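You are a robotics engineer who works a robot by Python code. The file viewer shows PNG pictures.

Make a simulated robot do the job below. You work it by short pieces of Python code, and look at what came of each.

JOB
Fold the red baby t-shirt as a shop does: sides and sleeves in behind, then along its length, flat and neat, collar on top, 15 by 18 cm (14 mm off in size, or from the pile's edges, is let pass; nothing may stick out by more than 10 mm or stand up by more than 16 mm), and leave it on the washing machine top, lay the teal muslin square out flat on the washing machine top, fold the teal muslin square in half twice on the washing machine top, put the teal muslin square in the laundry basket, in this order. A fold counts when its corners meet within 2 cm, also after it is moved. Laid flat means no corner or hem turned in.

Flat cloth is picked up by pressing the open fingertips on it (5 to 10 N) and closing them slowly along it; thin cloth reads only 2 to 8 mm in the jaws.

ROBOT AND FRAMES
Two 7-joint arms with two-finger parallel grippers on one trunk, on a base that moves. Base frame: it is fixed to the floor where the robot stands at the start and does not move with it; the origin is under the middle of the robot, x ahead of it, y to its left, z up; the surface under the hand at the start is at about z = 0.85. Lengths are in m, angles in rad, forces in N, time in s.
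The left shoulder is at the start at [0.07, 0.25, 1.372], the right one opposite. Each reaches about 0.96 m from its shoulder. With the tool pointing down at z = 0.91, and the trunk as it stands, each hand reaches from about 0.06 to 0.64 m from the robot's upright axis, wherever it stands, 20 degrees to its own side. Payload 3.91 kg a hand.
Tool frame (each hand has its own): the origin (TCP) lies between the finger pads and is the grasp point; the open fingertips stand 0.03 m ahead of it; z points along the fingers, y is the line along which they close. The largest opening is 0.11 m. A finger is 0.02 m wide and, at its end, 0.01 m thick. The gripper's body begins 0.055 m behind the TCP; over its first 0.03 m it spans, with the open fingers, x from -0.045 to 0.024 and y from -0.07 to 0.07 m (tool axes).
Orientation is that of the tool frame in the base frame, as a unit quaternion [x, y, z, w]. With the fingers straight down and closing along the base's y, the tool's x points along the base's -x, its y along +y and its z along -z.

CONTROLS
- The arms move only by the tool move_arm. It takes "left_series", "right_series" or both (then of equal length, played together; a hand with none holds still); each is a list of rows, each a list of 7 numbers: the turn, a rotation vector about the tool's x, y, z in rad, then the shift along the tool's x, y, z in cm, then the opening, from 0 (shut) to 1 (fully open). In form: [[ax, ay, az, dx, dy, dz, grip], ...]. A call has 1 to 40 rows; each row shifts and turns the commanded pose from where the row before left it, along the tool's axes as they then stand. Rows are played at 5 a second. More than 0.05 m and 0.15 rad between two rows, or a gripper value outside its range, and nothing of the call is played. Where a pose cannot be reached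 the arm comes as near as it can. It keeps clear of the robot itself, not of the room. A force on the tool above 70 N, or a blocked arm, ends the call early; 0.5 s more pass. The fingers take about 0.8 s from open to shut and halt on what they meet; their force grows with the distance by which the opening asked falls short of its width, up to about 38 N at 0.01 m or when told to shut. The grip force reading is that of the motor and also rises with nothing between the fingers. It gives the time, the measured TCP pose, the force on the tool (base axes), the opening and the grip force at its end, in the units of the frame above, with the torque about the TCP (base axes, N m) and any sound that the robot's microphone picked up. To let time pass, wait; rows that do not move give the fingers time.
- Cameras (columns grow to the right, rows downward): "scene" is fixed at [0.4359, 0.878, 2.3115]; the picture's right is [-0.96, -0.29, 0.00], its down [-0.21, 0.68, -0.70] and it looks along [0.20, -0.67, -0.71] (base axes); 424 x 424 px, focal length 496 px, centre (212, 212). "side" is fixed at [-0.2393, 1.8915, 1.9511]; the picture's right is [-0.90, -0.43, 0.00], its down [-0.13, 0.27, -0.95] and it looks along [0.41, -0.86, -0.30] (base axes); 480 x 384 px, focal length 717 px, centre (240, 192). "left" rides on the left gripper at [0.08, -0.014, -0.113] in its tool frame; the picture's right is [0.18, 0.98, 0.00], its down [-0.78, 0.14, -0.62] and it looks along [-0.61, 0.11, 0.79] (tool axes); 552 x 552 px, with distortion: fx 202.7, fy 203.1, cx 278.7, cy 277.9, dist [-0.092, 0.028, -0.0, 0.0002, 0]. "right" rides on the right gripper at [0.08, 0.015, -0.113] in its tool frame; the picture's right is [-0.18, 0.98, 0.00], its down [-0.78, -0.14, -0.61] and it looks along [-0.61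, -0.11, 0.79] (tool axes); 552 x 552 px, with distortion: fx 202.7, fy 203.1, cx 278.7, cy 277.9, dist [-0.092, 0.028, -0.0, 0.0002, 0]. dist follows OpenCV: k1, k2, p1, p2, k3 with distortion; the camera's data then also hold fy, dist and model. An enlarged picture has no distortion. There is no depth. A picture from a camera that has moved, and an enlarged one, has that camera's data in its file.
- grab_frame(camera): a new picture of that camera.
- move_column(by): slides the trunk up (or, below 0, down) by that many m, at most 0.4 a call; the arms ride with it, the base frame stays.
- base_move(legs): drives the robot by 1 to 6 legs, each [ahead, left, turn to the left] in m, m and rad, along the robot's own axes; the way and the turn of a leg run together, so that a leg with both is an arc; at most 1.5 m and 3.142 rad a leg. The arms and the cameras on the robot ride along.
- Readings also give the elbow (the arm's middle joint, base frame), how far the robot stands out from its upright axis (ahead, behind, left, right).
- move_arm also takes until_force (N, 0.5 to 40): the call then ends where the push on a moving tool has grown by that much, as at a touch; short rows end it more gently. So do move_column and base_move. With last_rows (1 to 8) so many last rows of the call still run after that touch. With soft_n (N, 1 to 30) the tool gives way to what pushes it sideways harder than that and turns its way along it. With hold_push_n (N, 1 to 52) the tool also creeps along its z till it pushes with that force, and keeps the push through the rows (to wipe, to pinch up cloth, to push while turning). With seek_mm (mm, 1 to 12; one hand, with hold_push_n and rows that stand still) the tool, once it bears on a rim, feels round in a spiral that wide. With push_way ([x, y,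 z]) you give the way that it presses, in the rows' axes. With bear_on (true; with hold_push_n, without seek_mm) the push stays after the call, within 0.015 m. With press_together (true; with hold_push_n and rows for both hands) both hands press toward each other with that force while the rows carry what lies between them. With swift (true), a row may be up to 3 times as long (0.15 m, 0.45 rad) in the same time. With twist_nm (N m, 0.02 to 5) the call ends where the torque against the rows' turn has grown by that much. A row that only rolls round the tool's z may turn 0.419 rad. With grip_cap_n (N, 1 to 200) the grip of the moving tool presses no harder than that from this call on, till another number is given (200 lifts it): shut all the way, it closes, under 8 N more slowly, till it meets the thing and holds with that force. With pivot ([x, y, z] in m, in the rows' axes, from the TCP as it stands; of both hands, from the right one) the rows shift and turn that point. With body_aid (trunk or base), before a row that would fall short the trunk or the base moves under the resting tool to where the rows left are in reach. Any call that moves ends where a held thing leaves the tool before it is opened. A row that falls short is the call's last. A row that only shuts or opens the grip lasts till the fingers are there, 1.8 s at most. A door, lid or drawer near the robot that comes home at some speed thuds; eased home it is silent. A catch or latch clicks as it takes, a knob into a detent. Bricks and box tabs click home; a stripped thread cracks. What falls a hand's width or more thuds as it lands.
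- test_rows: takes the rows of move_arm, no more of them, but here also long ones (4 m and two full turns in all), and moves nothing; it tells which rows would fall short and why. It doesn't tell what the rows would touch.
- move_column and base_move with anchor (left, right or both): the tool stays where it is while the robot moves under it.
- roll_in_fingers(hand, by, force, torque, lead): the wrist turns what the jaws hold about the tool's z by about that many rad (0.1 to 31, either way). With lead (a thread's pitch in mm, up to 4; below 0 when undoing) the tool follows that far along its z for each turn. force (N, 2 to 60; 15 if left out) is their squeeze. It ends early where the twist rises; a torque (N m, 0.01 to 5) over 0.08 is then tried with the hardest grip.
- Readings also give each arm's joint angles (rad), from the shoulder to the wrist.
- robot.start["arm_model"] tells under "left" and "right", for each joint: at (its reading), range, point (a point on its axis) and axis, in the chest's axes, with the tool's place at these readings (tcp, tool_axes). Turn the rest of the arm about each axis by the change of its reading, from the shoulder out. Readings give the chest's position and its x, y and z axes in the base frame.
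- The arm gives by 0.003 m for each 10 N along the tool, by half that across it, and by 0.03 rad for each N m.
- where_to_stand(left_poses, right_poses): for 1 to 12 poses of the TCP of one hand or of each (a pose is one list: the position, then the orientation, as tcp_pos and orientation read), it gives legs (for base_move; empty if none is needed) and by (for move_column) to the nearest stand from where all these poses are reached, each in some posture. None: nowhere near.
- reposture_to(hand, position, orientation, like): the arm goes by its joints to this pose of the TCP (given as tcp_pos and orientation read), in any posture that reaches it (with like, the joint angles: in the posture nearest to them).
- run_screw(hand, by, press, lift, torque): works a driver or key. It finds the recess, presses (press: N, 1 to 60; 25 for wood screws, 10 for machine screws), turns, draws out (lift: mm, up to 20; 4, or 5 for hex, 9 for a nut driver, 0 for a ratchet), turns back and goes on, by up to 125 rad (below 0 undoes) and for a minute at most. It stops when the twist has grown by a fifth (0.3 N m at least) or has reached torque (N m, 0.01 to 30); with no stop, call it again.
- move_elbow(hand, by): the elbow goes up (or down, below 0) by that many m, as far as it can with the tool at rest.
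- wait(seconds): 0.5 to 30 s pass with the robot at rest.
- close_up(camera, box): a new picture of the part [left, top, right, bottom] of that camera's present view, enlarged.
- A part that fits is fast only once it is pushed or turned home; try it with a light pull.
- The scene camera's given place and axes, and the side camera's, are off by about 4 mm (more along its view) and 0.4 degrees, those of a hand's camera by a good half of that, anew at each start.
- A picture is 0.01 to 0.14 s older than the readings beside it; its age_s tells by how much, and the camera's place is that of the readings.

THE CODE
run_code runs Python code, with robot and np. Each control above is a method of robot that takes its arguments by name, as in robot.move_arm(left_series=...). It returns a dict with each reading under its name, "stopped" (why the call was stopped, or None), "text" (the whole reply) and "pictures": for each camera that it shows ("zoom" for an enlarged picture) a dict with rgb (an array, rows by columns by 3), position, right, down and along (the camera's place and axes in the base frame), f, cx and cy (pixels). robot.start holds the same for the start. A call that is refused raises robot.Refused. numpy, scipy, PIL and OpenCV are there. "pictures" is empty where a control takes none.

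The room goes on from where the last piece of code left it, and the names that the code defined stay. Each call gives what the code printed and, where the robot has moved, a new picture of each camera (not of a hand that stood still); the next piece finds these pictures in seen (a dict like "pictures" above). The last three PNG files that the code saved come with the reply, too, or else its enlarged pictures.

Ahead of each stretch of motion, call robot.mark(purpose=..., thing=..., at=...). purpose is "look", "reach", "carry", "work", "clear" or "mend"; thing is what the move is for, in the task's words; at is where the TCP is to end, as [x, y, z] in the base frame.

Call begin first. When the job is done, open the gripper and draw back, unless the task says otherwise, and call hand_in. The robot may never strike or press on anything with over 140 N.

Request:
begin()

```text
The code runs in /workdir/runs/start0.
t: 0.0
left_tcp_pos: [0.4941, 0.1002, 1.7287]
left_orientation: [-0.001, 1.0, 0.002, 0.003]
left_wrist_force: [0.0, 0.0, 0.0]
left_moment: [0.0, 0.0, 0.0]
left_finger_gap: 0.1099
left_grip_force: 0.0
left_joint angles: [2.824, 0.091, -2.396, 0.939, -0.316, 1.998, -2.573]
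left_elbow: [0.209, 0.273, 1.747]
right_tcp_pos: [0.4593, -0.3075, 1.6288]
right_orientation: [-0.001, 1.0, 0.0, -0.004]
right_wrist_force: [0.0, 0.0, 0.0]
right_moment: [0.0, 0.0, 0.0]
right_finger_gap: 0.1099
right_grip_force: 0.0
right_joint angles: [-0.204, 2.513, 0.735, 1.485, 2.512, -1.883, 0.539]
right_elbow: [0.1521, -0.4742, 1.6938]
trunk travel left (down, up): [-0.807, 0.133]
robot x, y, heading: [0.0009, 0.0033, 0.002]
stands out: [0.55, 0.29, 0.36, 0.56]
chest position: [0.0036, -0.0012, 1.3718]
chest axes: [[1.0, 0.0, -0.0028], [0.0, 1.0, 0.0009], [0.0028, -0.0009, 1.0]]
at 0 s; pictures: scene, right, left, side
```

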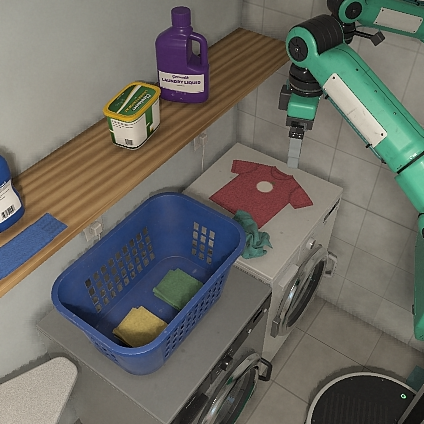

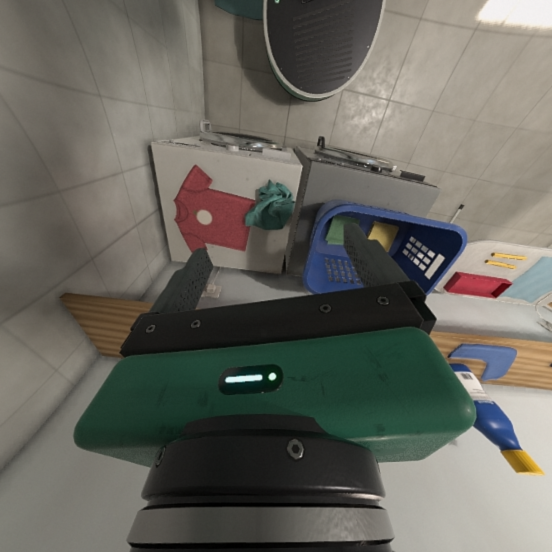

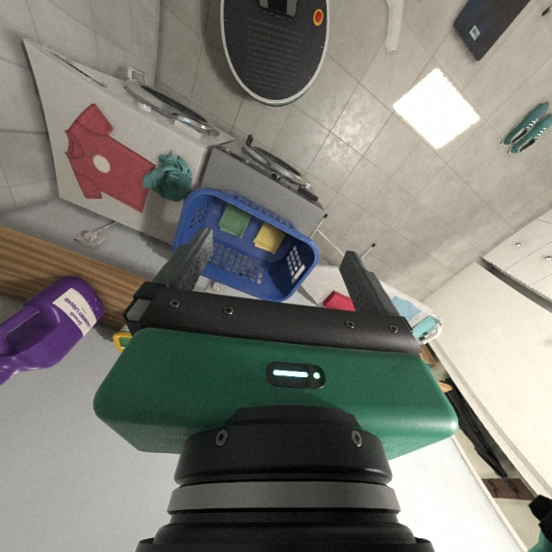

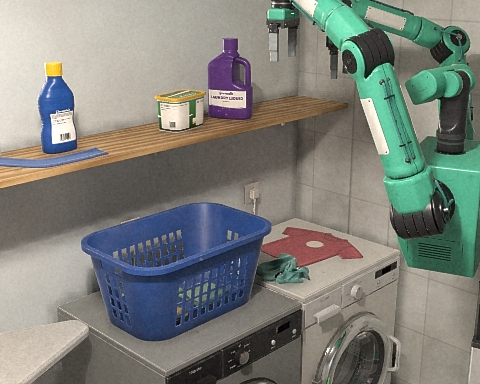

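```python
import numpy as np, cv2, json
from PIL import Image
print(robot.start.keys())
for k,v in robot.start['pictures'].items():
    print(k,{a:(b if a!='rgb' else b.shape) for a,b in v.items()})
print(robot.start['arm_model'])
r=robot.close_up(camera='scene',box=[180,130,350,300]); Z1=r['pictures']['zoom']
print({a:(b if a!='rgb' else b.shape) for a,b in Z1.items()})
r=robot.close_up(camera='right',box=[140,120,320,300]); Z2=r['pictures']['zoom']
print({a:(b if a!='rgb' else b.shape) for a,b in Z2.items()})
r=robot.close_up(camera='side',box=[230,190,410,334]); Z3=r['pictures']['zoom']
```

```text
dict_keys(['stopped', 'text', 't', 'left_tcp_pos', 'left_orientation', 'left_wrist_force', 'left_moment', 'left_finger_gap', 'left_grip_force', 'left_joint angles', 'left_elbow', 'right_tcp_pos', 'right_orientation', 'right_wrist_force', 'right_moment', 'right_finger_gap', 'right_grip_force', 'right_joint angles', 'right_elbow', 'trunk travel left (down, up)', 'robot x, y, heading', 'stands out', 'chest position', 'chest axes', 'pictures', 'arm_model'])
scene {'position': array([0.4359, 0.878 , 2.3115]), 'right': array([-0.9579, -0.2871,  0.    ]), 'down': array([-0.2052,  0.6846, -0.6994]), 'along': array([ 0.2008, -0.67  , -0.7147]), 'f': 495.5, 'cx': 212.0, 'cy': 212.0, 'age_s': 0.027, 'rgb': (424, 424, 3)}
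right {'position': array([ 0.3803, -0.2935,  1.7429]), 'right': array([ 0.1763,  0.9844, -0.0014]), 'down': array([ 0.7806, -0.139 ,  0.6094]), 'along': array([ 0.5996, -0.1085, -0.7929]), 'f': 202.7, 'cx': 278.7, 'cy': 277.9, 'fy': 203.1, 'dist': array([-0.092 ,  0.028 , -0.    ,  0.0002,  0.    ]), 'model': 'radial', 'age_s': 0.041, 'rgb': (552, 552, 3)}
left {'position': array([0.4133, 0.0854, 1.8418]), 'right': array([-0.1799,  0.9837,  0.0021]), 'down': array([0.7699, 0.1395, 0.6227]), 'along': array([ 0.6123,  0.1137, -0.7824]), 'f': 202.7, 'cx': 278.7, 'cy': 277.9, 'fy': 203.1, 'dist': array([-0.092 ,  0.028 , -0.    ,  0.0002,  0.    ]), 'model': 'radial', 'age_s': 0.037, 'rgb': (552, 552, 3)}
side {'position': array([-0.2393,  1.8915,  1.9511]), 'right': array([-0.9013, -0.4333,  0.    ]), 'down': array([-0.1315,  0.2735, -0.9528]), 'along': array([ 0.4129, -0.8587, -0.3035]), 'f': 716.6, 'cx': 240.0, 'cy': 192.0, 'age_s': 0.021, 'rgb': (384, 480, 3)}
{'left': {'at': [2.82464, 0.09163, -2.39704, 0.93899, -0.3166, 1.99875, -2.57192], 'range': [[-1.15192, 2.96706], [-0.40143, 2.56563], [-2.56563, 2.56563], [0.03491, 2.51327], [-2.86234, 2.86234], [-2.00713, 2.00713], [-3.00197, 3.00197]], 'point': [[0.0662, 0.1756, 0.0004], [0.0662, 0.2512, 0.0003], [0.1031, 0.2623, 0.1139], [0.2036, 0.2747, 0.3757], [0.2903, 0.2261, 0.4432], [0.4819, 0.1028, 0.5499], [0.4826, 0.1029, 0.4949]], 'axis': [[0.0, -1.0, 0.0009], [-0.951, 0.0003, 0.309], [-0.3078, -0.0924, -0.947], [0.6237, 0.732, -0.2741], [-0.7616, 0.4902, -0.424], [0.5379, 0.843, 0.0083], [-0.0128, -0.0017, 0.9999]], 'slides': [False, False, False, False, False, False, False], 'tcp': [0.4843, 0.1031, 0.3599], 'tool_axes': [[-0.9999, -0.0016, -0.0128], [-0.0016, 1.0, 0.0016], [0.0128, 0.0017, -0.9999]]}, 'right': {'at':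 [-0.20385, 2.51275, 0.73409, 1.48562, 2.51188, -1.88391, 0.53861], 'range': [[-1.15192, 2.96706], [-0.40143, 2.56563], [-2.56563, 2.56563], [0.03491, 2.51327], [-2.86234, 2.86234], [-2.00713, 2.00713], [-3.00197, 3.00197]], 'point': [[0.0662, -0.1732, 0.0007], [0.0662, -0.2488, 0.0007], [0.0855, -0.3193, 0.0959], [0.1469, -0.4729, 0.3227], [0.2455, -0.4276, 0.3741], [0.451, -0.3043, 0.4505], [0.4508, -0.3044, 0.3955]], 'axis': [[0.0, -1.0, 0.0009], [-0.9799, 0.0002, 0.1996], [0.1614, -0.5876, 0.7929], [-0.5692, 0.6009, 0.5612], [0.817, 0.4899, 0.304], [0.5144, -0.8576, -0.0002], [-0.0037, -0.0019, -1.0]], 'slides': [False, False, False, False, False, False, False], 'tcp': [0.4503, -0.3047, 0.2605], 'tool_axes': [[-1.0, -0.0016, 0.0037], [-0.0016, 1.0, -0.0019], [-0.0037, -0.0019, -1.0]]}}
{'position': array([0.4359, 0.878 , 2.3115]), 'right': array([-0.9579, -0.2871,  0.    ]), 'down': array([-0.2052,  0.6846, -0.6994]), 'along': array([ 0.2008, -0.67  , -0.7147]), 'f': 1235.8, 'cx': 79.8, 'cy': 204.5, 'age_s': 0.027, 'rgb': (424, 424, 3)}
{'position': array([ 0.3803, -0.2935,  1.7429]), 'right': array([ 0.1763,  0.9844, -0.0014]), 'down': array([ 0.7806, -0.139 ,  0.6094]), 'along': array([ 0.5996, -0.1085, -0.7929]), 'f': 580.0, 'cx': 427.5, 'cy': 485.8, 'age_s': 0.041, 'rgb': (552, 552, 3)}
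at 0 s; pictures: 002_zoom.png, 003_zoom.png, 004_zoom.png
```

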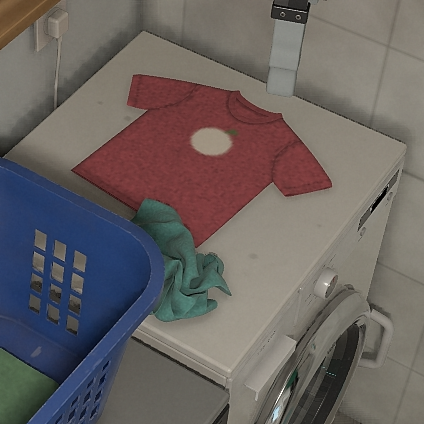

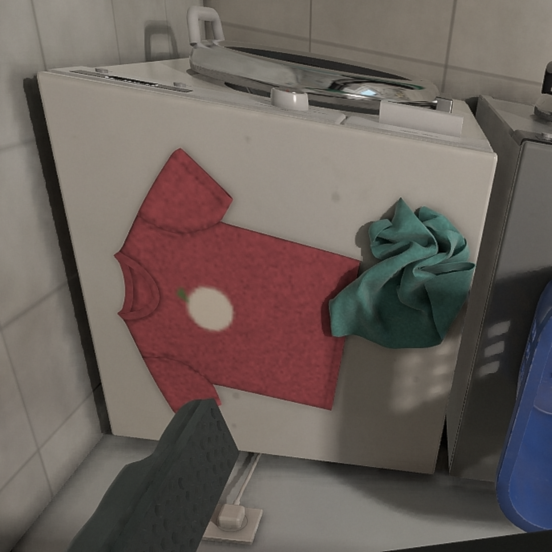

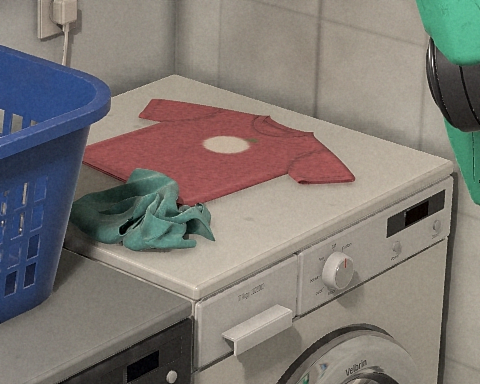

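```python
from scipy.spatial.transform import Rotation as Rot
def proj(c,P):
    P=np.asarray(P,float); d=P-c['position']
    x=d@c['right'];y=d@c['down'];z=d@c['along']
    x=x/z;y=y/z
    if 'dist' in c and c['dist'] is not None:
        k1,k2,p1,p2,k3=c['dist'];r2=x*x+y*y
        s=1+k1*r2+k2*r2*r2+k3*r2**3
        x,y=x*s+2*p1*x*y+p2*(r2+2*x*x), y*s+p1*(r2+2*y*y)+2*p2*x*y
    return np.stack([c['cx']+c['f']*x,c['cy']+c.get('fy',c['f'])*y],-1)
def ray(c,u,v):
    x=(u-c['cx'])/c['f'];y=(v-c['cy'])/c.get('fy',c['f'])
    if 'dist' in c and c['dist'] is not None:
        p=cv2.undistortPointsIter(np.array([[[x,y]]],float),np.eye(3),np.array(c['dist'],float),None,None,(3,100,1e-10))[0,0];x,y=p
    d=c['right']*x+c['down']*y+c['along'];return d/np.linalg.norm(d)
def hit(c,u,v,z=0.85):
    d=ray(c,u,v);return c['position']+d*(z-c['position'][2])/d[2]
def tri(obs):
    A=np.zeros((3,3));b=np.zeros(3)
    for c,u,v in obs:
        d=ray(c,u,v);M=np.eye(3)-np.outer(d,d);A+=M;b+=M@c['position']
    p=np.linalg.solve(A,b)
    return p,[float(np.linalg.norm(np.cross(p-c['position'],ray(c,u,v)))) for c,u,v in obs]
# top view: image up = +x, image right = -y
def top(c,xr=(0.35,1.05),yr=(-0.8,-0.05),z=0.85,s=1200,grid=0.05,name=None):
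    H=int(round((xr[1]-xr[0])*s));W=int(round((yr[1]-yr[0])*s))
    X=xr[1]-(np.arange(H))/s;Y=yr[1]-(np.arange(W))/s
    P=np.stack([np.repeat(X[:,None],W,1),np.repeat(Y[None],H,0),np.full((H,W),z)],-1)
    uv=proj(c,P).astype(np.float32)
    im=cv2.remap(np.ascontiguousarray(c['rgb']),uv[...,0],uv[...,1],cv2.INTER_CUBIC)
    raw=im.copy()
    if grid:
        ov=im.copy()
        for x in np.arange(np.ceil(xr[0]/grid-1e-6)*grid,xr[1],grid):
            r=int(round((xr[1]-x)*s));cv2.line(ov,(0,r),(W,r),(255,255,0),1)
        for y in np.arange(np.ceil(yr[0]/grid-1e-6)*grid,yr[1],grid):
            r=int(round((yr[1]-y)*s));cv2.line(ov,(r,0),(r,H),(255,255,0),1)
        im=cv2.addWeighted(ov,0.25,im,0.75,0)
        for x in np.arange(np.ceil(xr[0]/grid-1e-6)*grid,xr[1],grid):
            r=int(round((xr[1]-x)*s));cv2.putText(im,'%.2f'%x,(2,r-2),0,0.4,(255,255,255),1)
        for y in np.arange(np.ceil(yr[0]/grid-1e-6)*grid,yr[1],grid):
            r=int(round((yr[1]-y)*s));cv2.putText(im,'%.2f'%y,(r-18,12),0,0.4,(255,255,255),1)
    if name: Image.fromarray(im).save(name)
    return raw
S0=robot.start['pictures']
for n,o in dict(fl=[(Z1,229,375),(Z2,496,153),(Z3,195,290)],fr=[(Z1,406,144),(Z2,38,72),(Z3,453,163)],br=[(Z1,143,31),(Z2,108,434),(Z3,174,75)],
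   slvF=[(Z1,332,186),(Z2,180,148),(Z3,355,179)],slvF2=[(Z1,287,196),(Z2,233,201),(Z3,298,183)],hemB=[(Z1,71,170),(Z2,332,409)],
   ).items():
    print(n,tri(o))
top(Z1,name='t1.png');top(Z2,name='t2.png');
r=robot.close_up(camera='left',box=[20,40,220,240]); Z4=r['pictures']['zoom']
top(Z4,name='t3.png');
```

```text
fl (array([ 0.52991213, -0.22308355,  0.8489462 ]), [0.00851624075992506, 0.014596740705053823, 0.006353971082194128])
fr (array([ 0.33599342, -0.77843459,  0.85987237]), [0.011212182469423687, 0.010446868737490594, 0.0023773907244444567])
br (array([ 0.85500654, -0.97258162,  0.84837655]), [0.009181050198660421, 0.015521131342477216, 0.006810084635169821])
slvF (array([ 0.4440833 , -0.63647432,  0.86587558]), [0.009142657186735239, 0.010464451912977355, 0.0015364393743350975])
slvF2 (array([ 0.51511124, -0.59291079,  0.86343723]), [0.006088405053837961, 0.008126979369845402, 0.0027165087089571736])
hemB (array([ 0.87199786, -0.55666397,  0.84988191]), [0.012813711658926542, 0.012813711658926455])
at 0 s; pictures: t1.png, t2.png, t3.png
```

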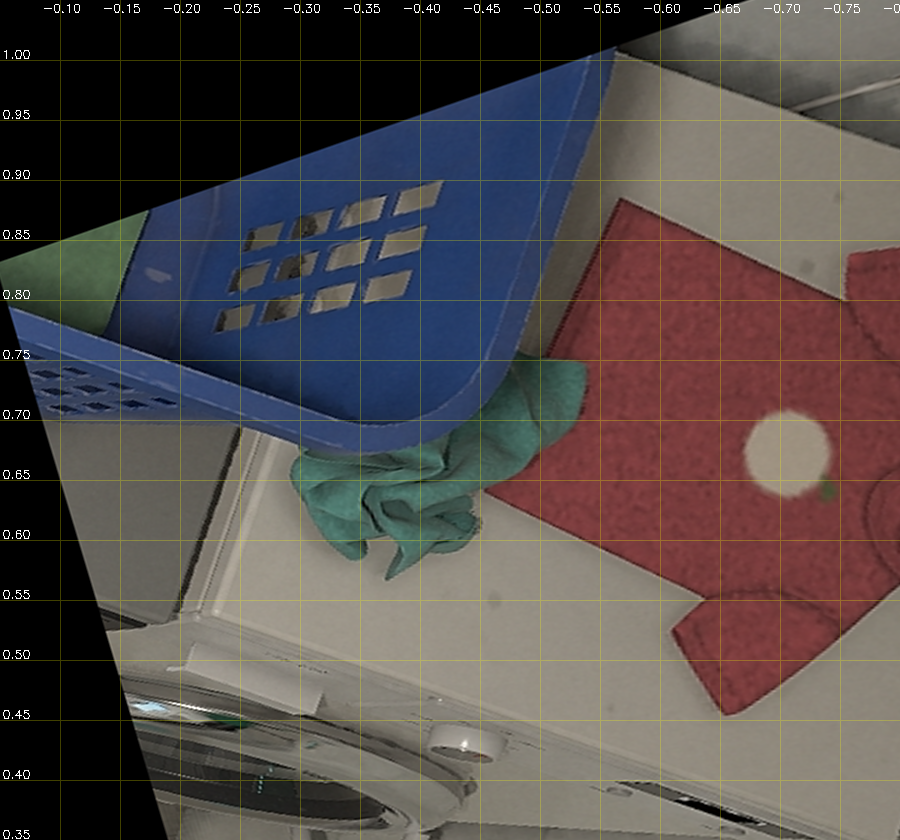

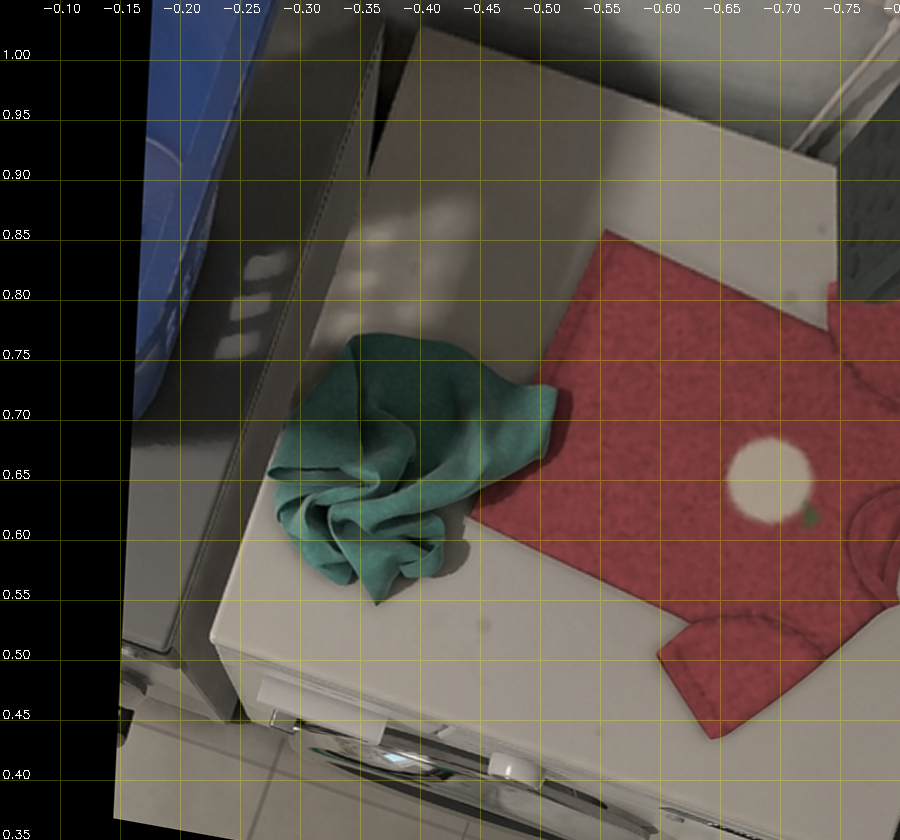

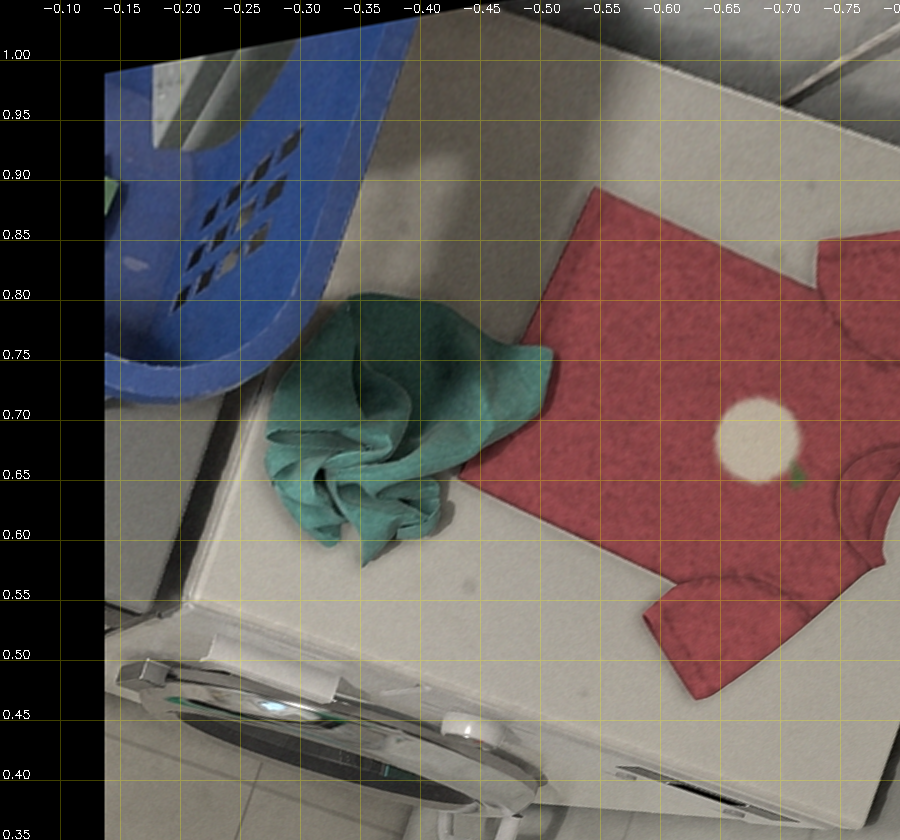

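```python
def save(c,name,k=2):
    im=cv2.resize(c['rgb'],None,fx=k,fy=k,interpolation=cv2.INTER_CUBIC);Image.fromarray(im).save(name)
save(S0['scene'],'a.png',2.5);save(S0['side'],'b.png',2.5);save(S0['right'],'c.png',2)
```

```text
at 0 s; pictures: a.png, b.png, c.png
```

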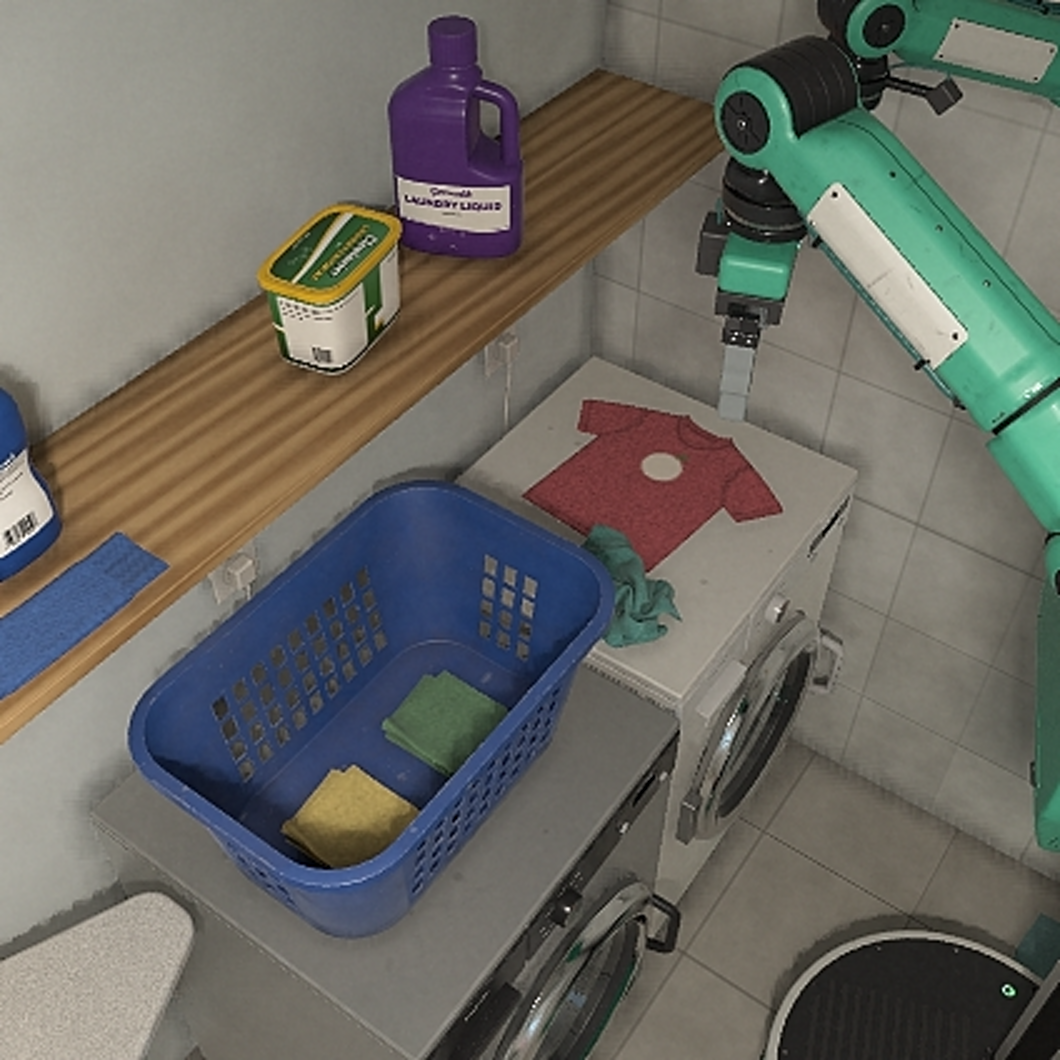

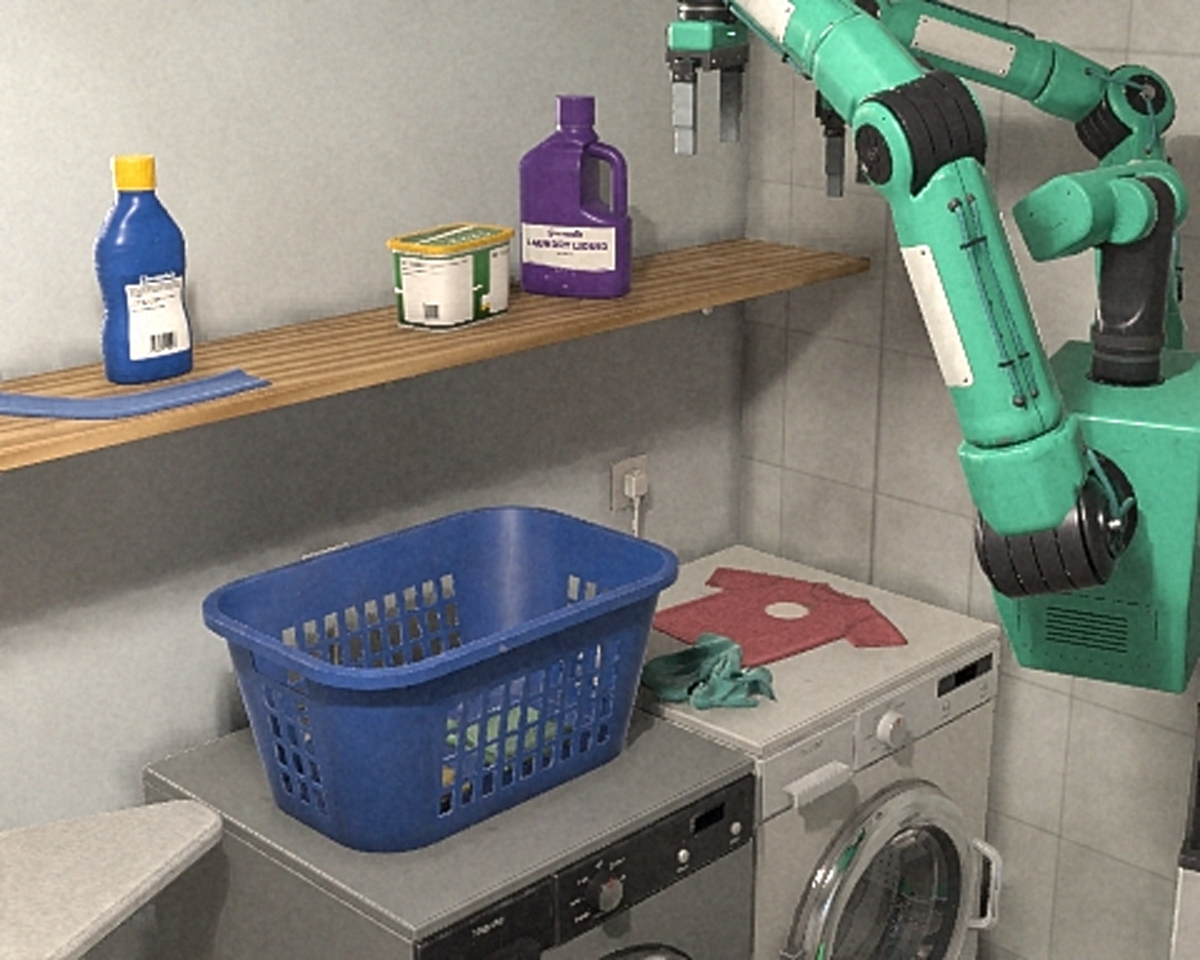

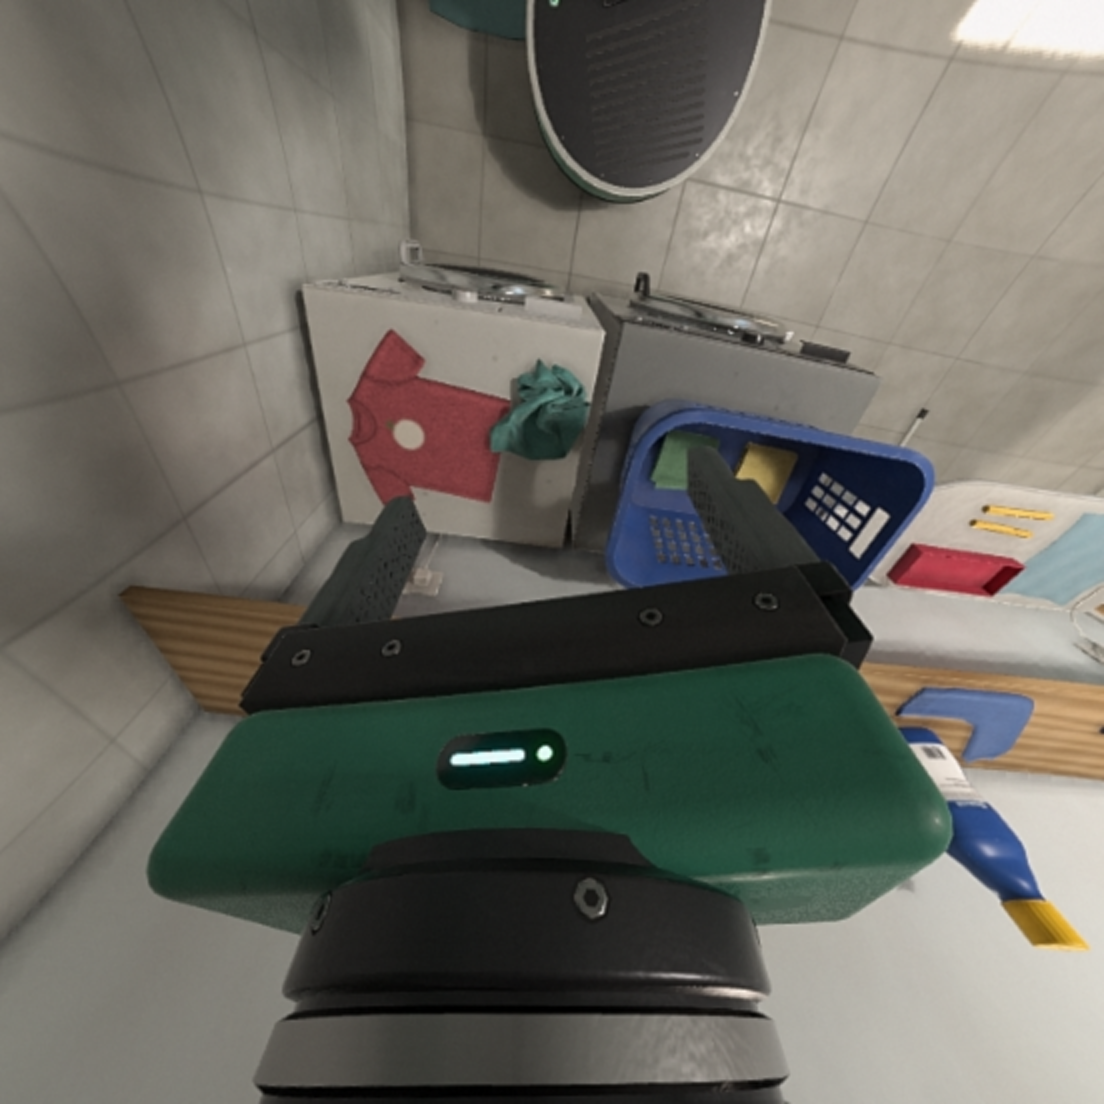

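```python
Za=robot.close_up(camera='right',box=[165,155,265,255])['pictures']['zoom']
Zb=robot.close_up(camera='left',box=[55,95,175,215])['pictures']['zoom']
Zc=robot.close_up(camera='side',box=[290,215,370,279])['pictures']['zoom']
save(Za,'a.png',1.8);save(Zb,'b.png',1.8);save(Zc,'c.png',2)
```

```text
at 0 s; pictures: a.png, b.png, c.png
```

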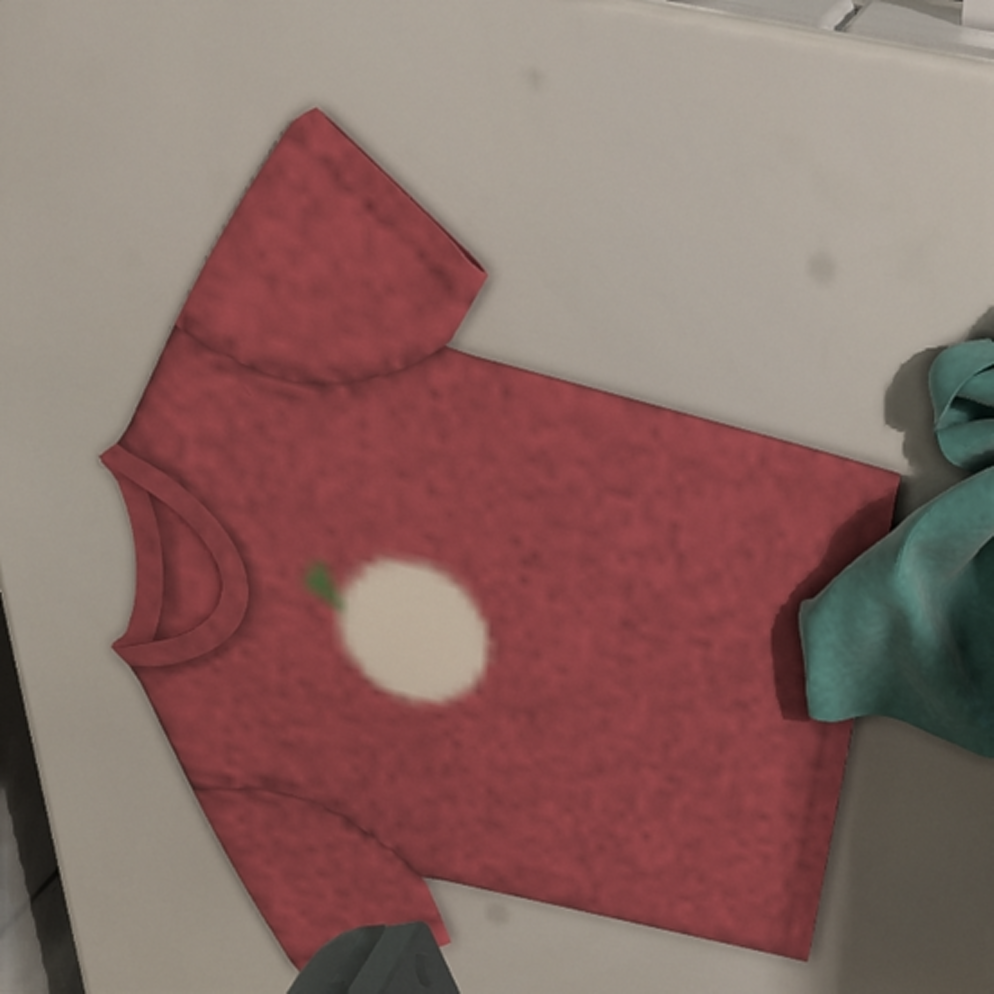

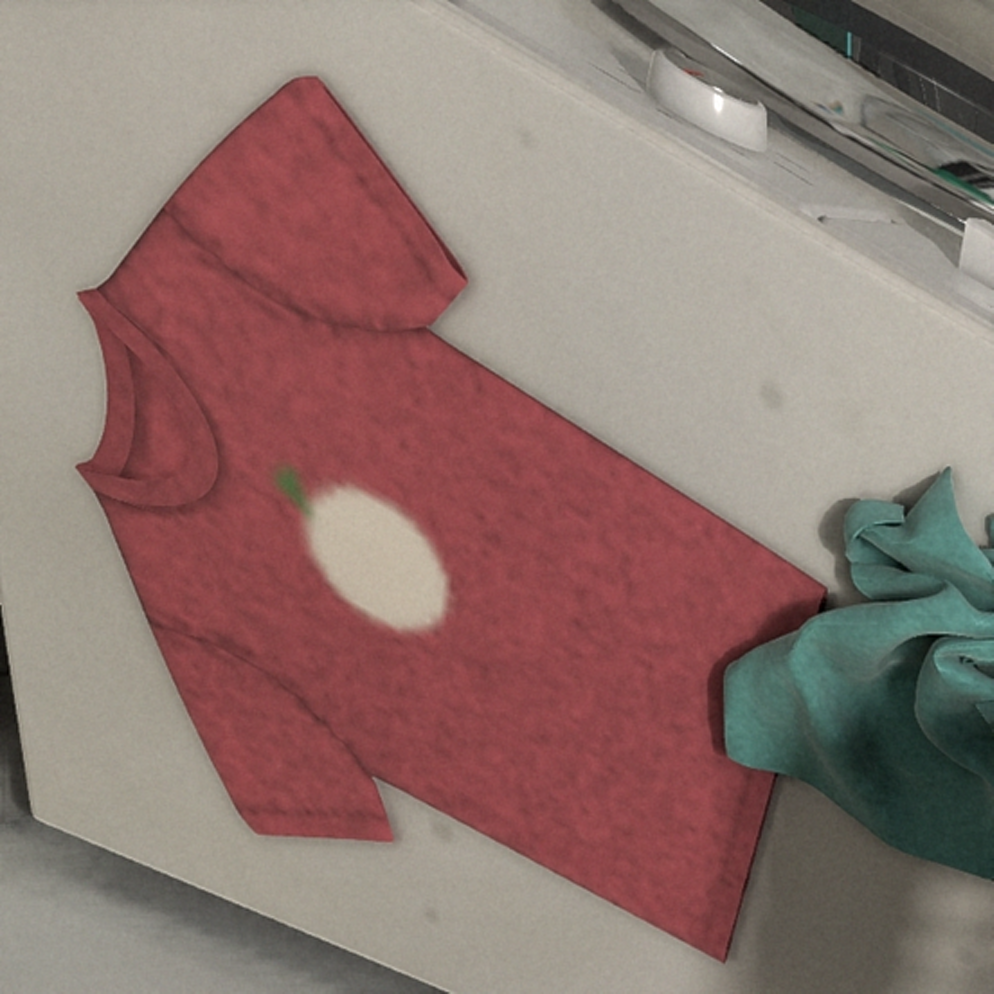

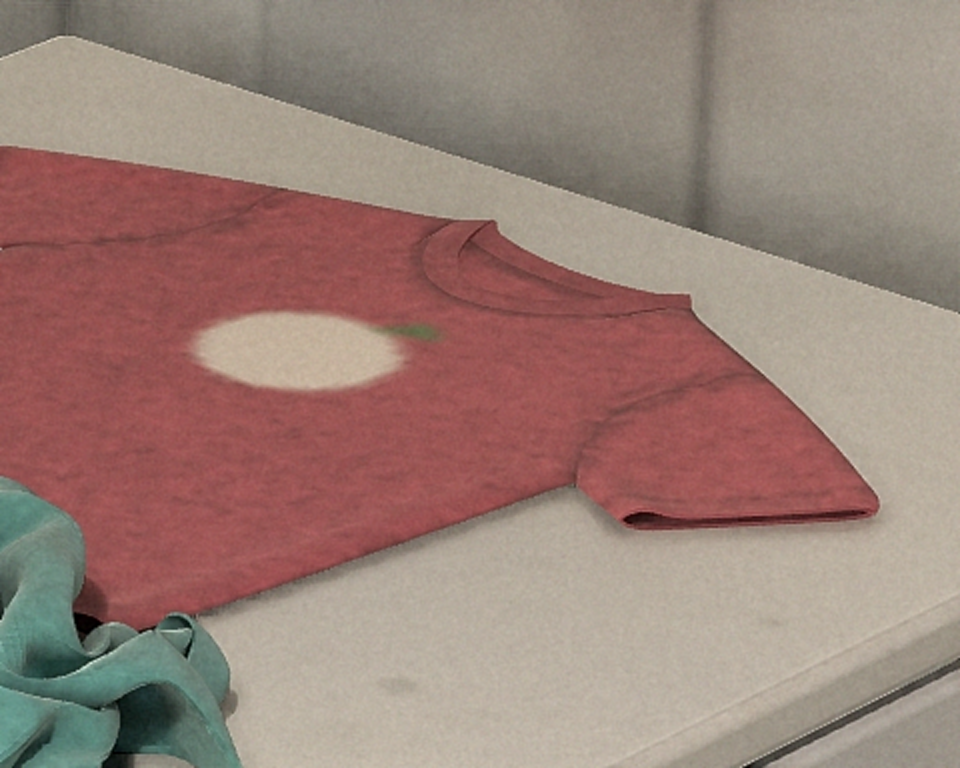

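```python
sc,sd,rc,lc=S0['scene'],S0['side'],S0['right'],S0['left']
def U(p,k): return ((p[0]+0.5)/k-0.5,(p[1]+0.5)/k-0.5)
FL=hit(Z1,229,375);FR=hit(Z1,406,144);BR=hit(Z1,143,31)
print(FL,FR,BR, np.linalg.norm(FL-FR),np.linalg.norm(BR-FR))
print('ang',np.degrees(np.arctan2(*(BR-FR)[[1,0]])),np.degrees(np.arctan2(*(FL-FR)[[1,0]]))-90)
print('side',hit(Z3,195,290),hit(Z3,453,163),hit(Z3,174,75))
TH=np.radians(-19.0)
EU=np.array([np.cos(TH),np.sin(TH),0]);EV=np.array([-np.sin(TH),np.cos(TH),0]);EZ=np.array([0,0,1.])
RW=np.stack([EU,EV,EZ],1)
def W(p): return np.asarray(p)@RW
def B(p): return RW@np.asarray(p,float)
np.set_printoptions(precision=4,suppress=True,linewidth=160)
for n,p in dict(FL=FL,FR=FR,BR=BR).items(): print(n,W(p))
p,e=tri([(sc,*U((604,70),2.5)),(sd,*U((742,238),2.5))]);print('shelf back right',W(p),e)
p,e=tri([(rc,*U((121,594),2)),(sd,*U((869,268),2.5))]);print('shelf front right low',W(p),e)
for q in [(0,741),(400,400),(722,155)]: print('shelf front edge',W(hit(sc,*U(q,2.5),z=p[2])))
print('wall floor',W(hit(rc,*U((406,130),2),z=0)),W(hit(rc,*U((410,230),2),z=0)),W(hit(sc,*U((800,742),2.5),z=0)),W(hit(sc,*U((1030,880),2.5),z=0)))
print('handle',[ (W(a),b) for a,b in [tri([(sc,*U((838,650),2.5)),(sd,*U((998,860),2.5))])]])
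def topW(c,ur=(0.5,1.2),vr=(-0.72,0.05),z=0.85,s=1200,grid=0.05,name=None,pts=None):
    c2=dict(c)
    for k in ['position','right','down','along']: c2[k]=W(c[k])
    return top(c2,ur,vr,z,s,grid,name)
topW(Z1,name='a.png');topW(sc,ur=(0.2,1.3),vr=(-0.75,0.8),z=1.12,s=700,grid=0.1,name='b.png');topW(sd,ur=(0.2,1.3),vr=(-0.75,0.8),z=1.12,s=700,grid=0.1,name='c.png');
```

```text
[ 0.53830732 -0.22139294  0.85      ] [ 0.34569167 -0.79578498  0.85      ] [ 0.86408231 -0.97296547  0.85      ] 0.6058275343836304 0.5478337193537983
ang -18.869890965374143 -18.538274830972
side [ 0.5366567  -0.22465353  0.85      ] [ 0.33977396 -0.79629834  0.85      ] [ 0.86299988 -0.98002689  0.85      ]
FL [ 0.5811 -0.0341  0.85  ]
FR [ 0.5859 -0.6399  0.85  ]
BR [ 1.1338 -0.6386  0.85  ]
shelf back right [ 1.1456 -0.6469  1.412 ] [0.0005468205101627969, 0.000546820510162604]
shelf front right low [ 0.8703 -0.6497  1.3951] [0.005613154825143429, 0.005613154825143374]
shelf front edge [0.8797 0.7305 1.3951]
shelf front edge [0.8952 0.1602 1.3951]
shelf front edge [ 0.8722 -0.5491  1.3951]
wall floor [ 0.1921 -0.6789  0.    ] [ 0.4458 -0.679   0.    ] [ 0.5707 -0.6796  0.    ] [ 0.0328 -0.6491  0.    ]
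handle [(array([ 0.5115, -0.5639,  0.4886]), [0.004722639826432354, 0.004722639826432332])]
at 0 s; pictures: a.png, b.png, c.png
```

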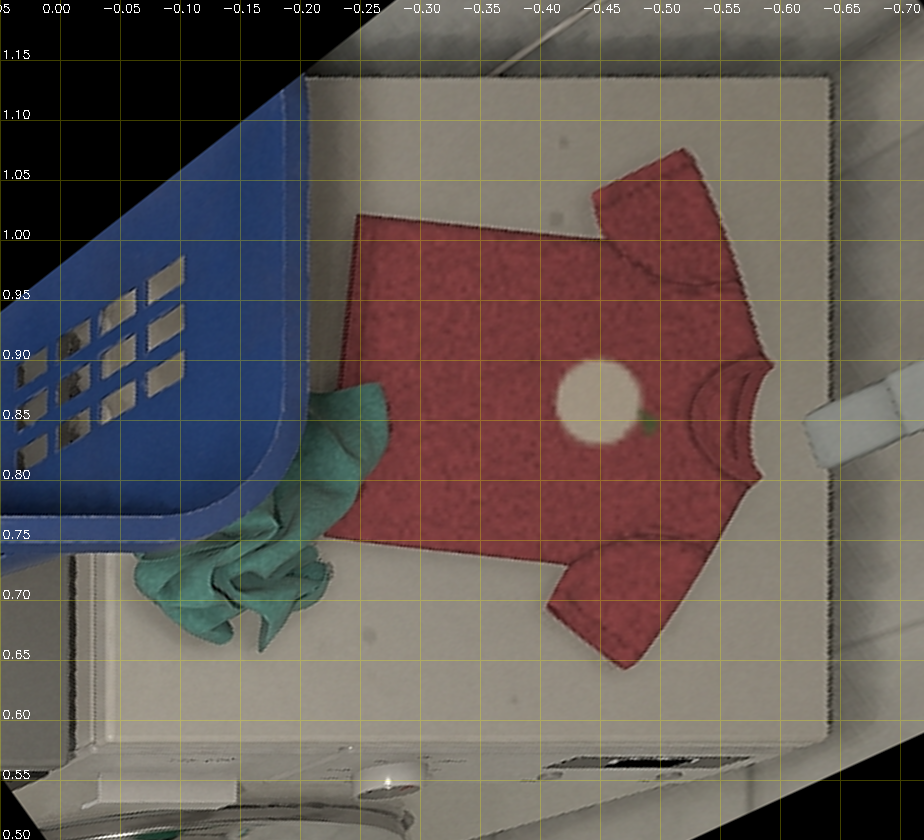

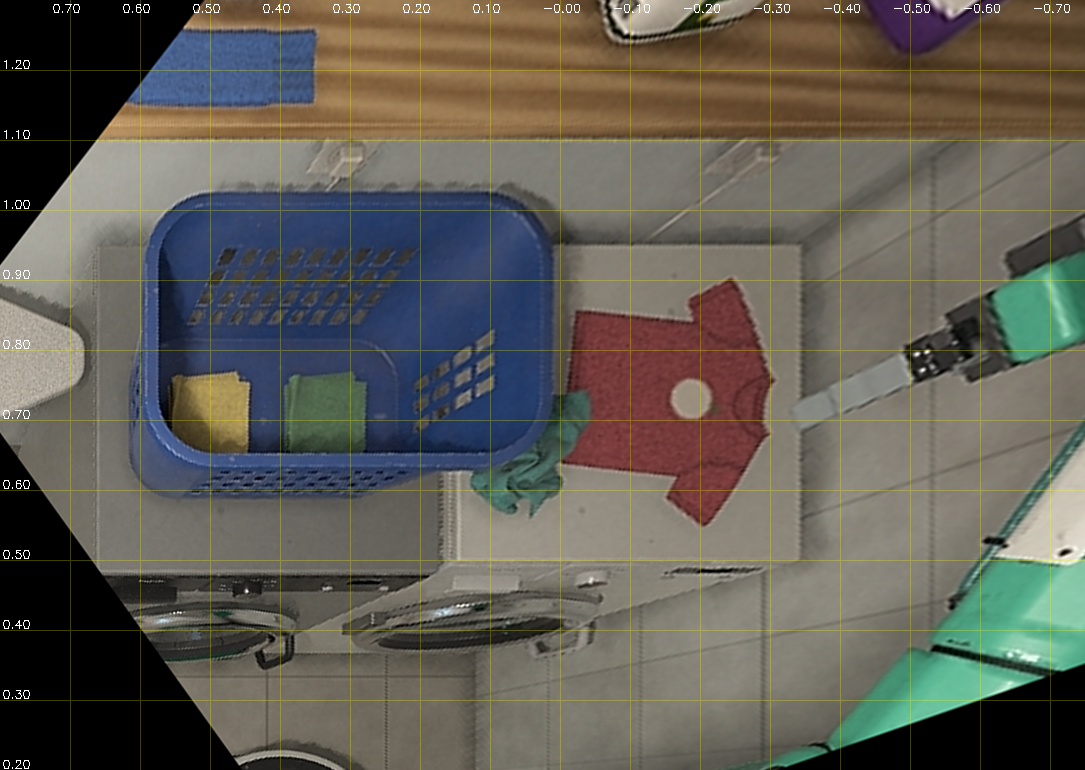

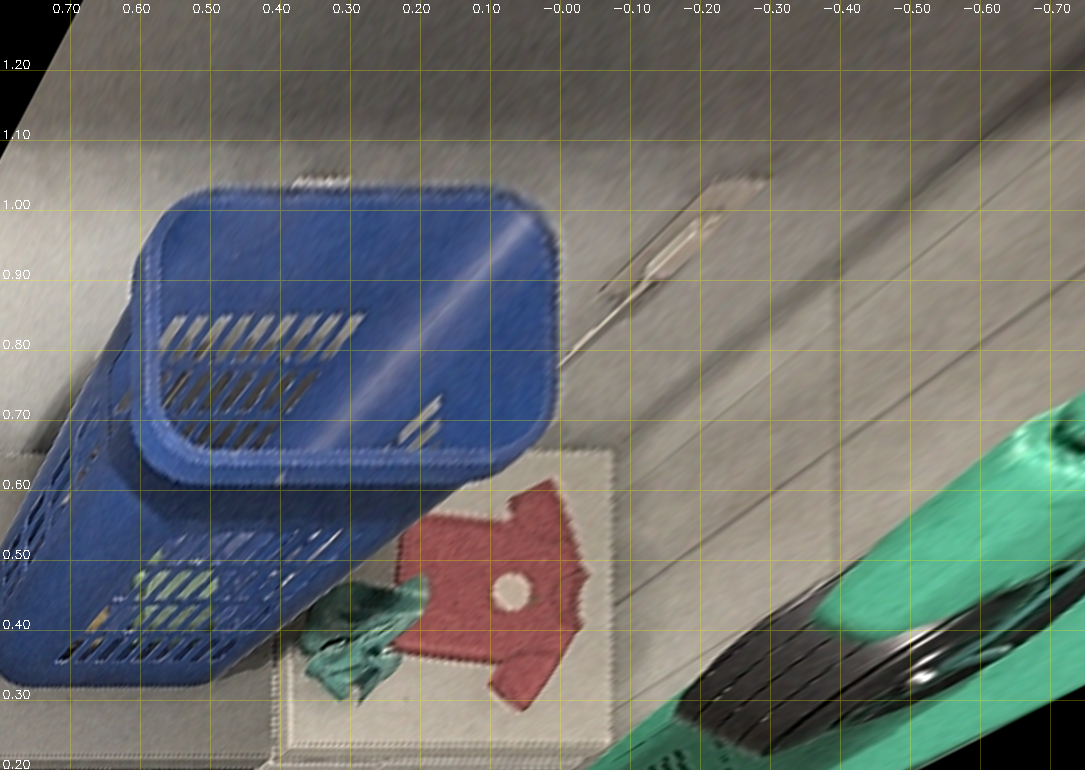

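```python
Ma=robot.close_up(camera='right',box=[235,170,305,240])['pictures']['zoom']
Mb=robot.close_up(camera='left',box=[132,140,202,210])['pictures']['zoom']
Mc=robot.close_up(camera='side',box=[245,235,325,299])['pictures']['zoom']
Md=robot.close_up(camera='scene',box=[215,200,286,271])['pictures']['zoom']
a=np.hstack([Ma['rgb'],Mb['rgb']]);Image.fromarray(cv2.resize(a,None,fx=1.4,fy=1.4,interpolation=cv2.INTER_CUBIC)).save('a.png')
a=np.hstack([Mc['rgb'],Md['rgb'][:384]]);Image.fromarray(cv2.resize(a,None,fx=1.7,fy=1.7,interpolation=cv2.INTER_CUBIC)).save('b.png')
a=topW(rc,ur=(-0.3,0.8),vr=(-0.8,0.5),z=0.0,s=500,grid=0.1,name='c1.png');a=topW(lc,ur=(-0.3,0.8),vr=(-0.8,0.5),z=0.25,s=500,grid=0.1,name='c2.png')
Image.fromarray(np.hstack([np.array(Image.open('c1.png')),np.array(Image.open('c2.png'))])).save('c.png')
import os;os.remove('c1.png');os.remove('c2.png')
```

```text
at 0 s; pictures: a.png, b.png, c.png
```

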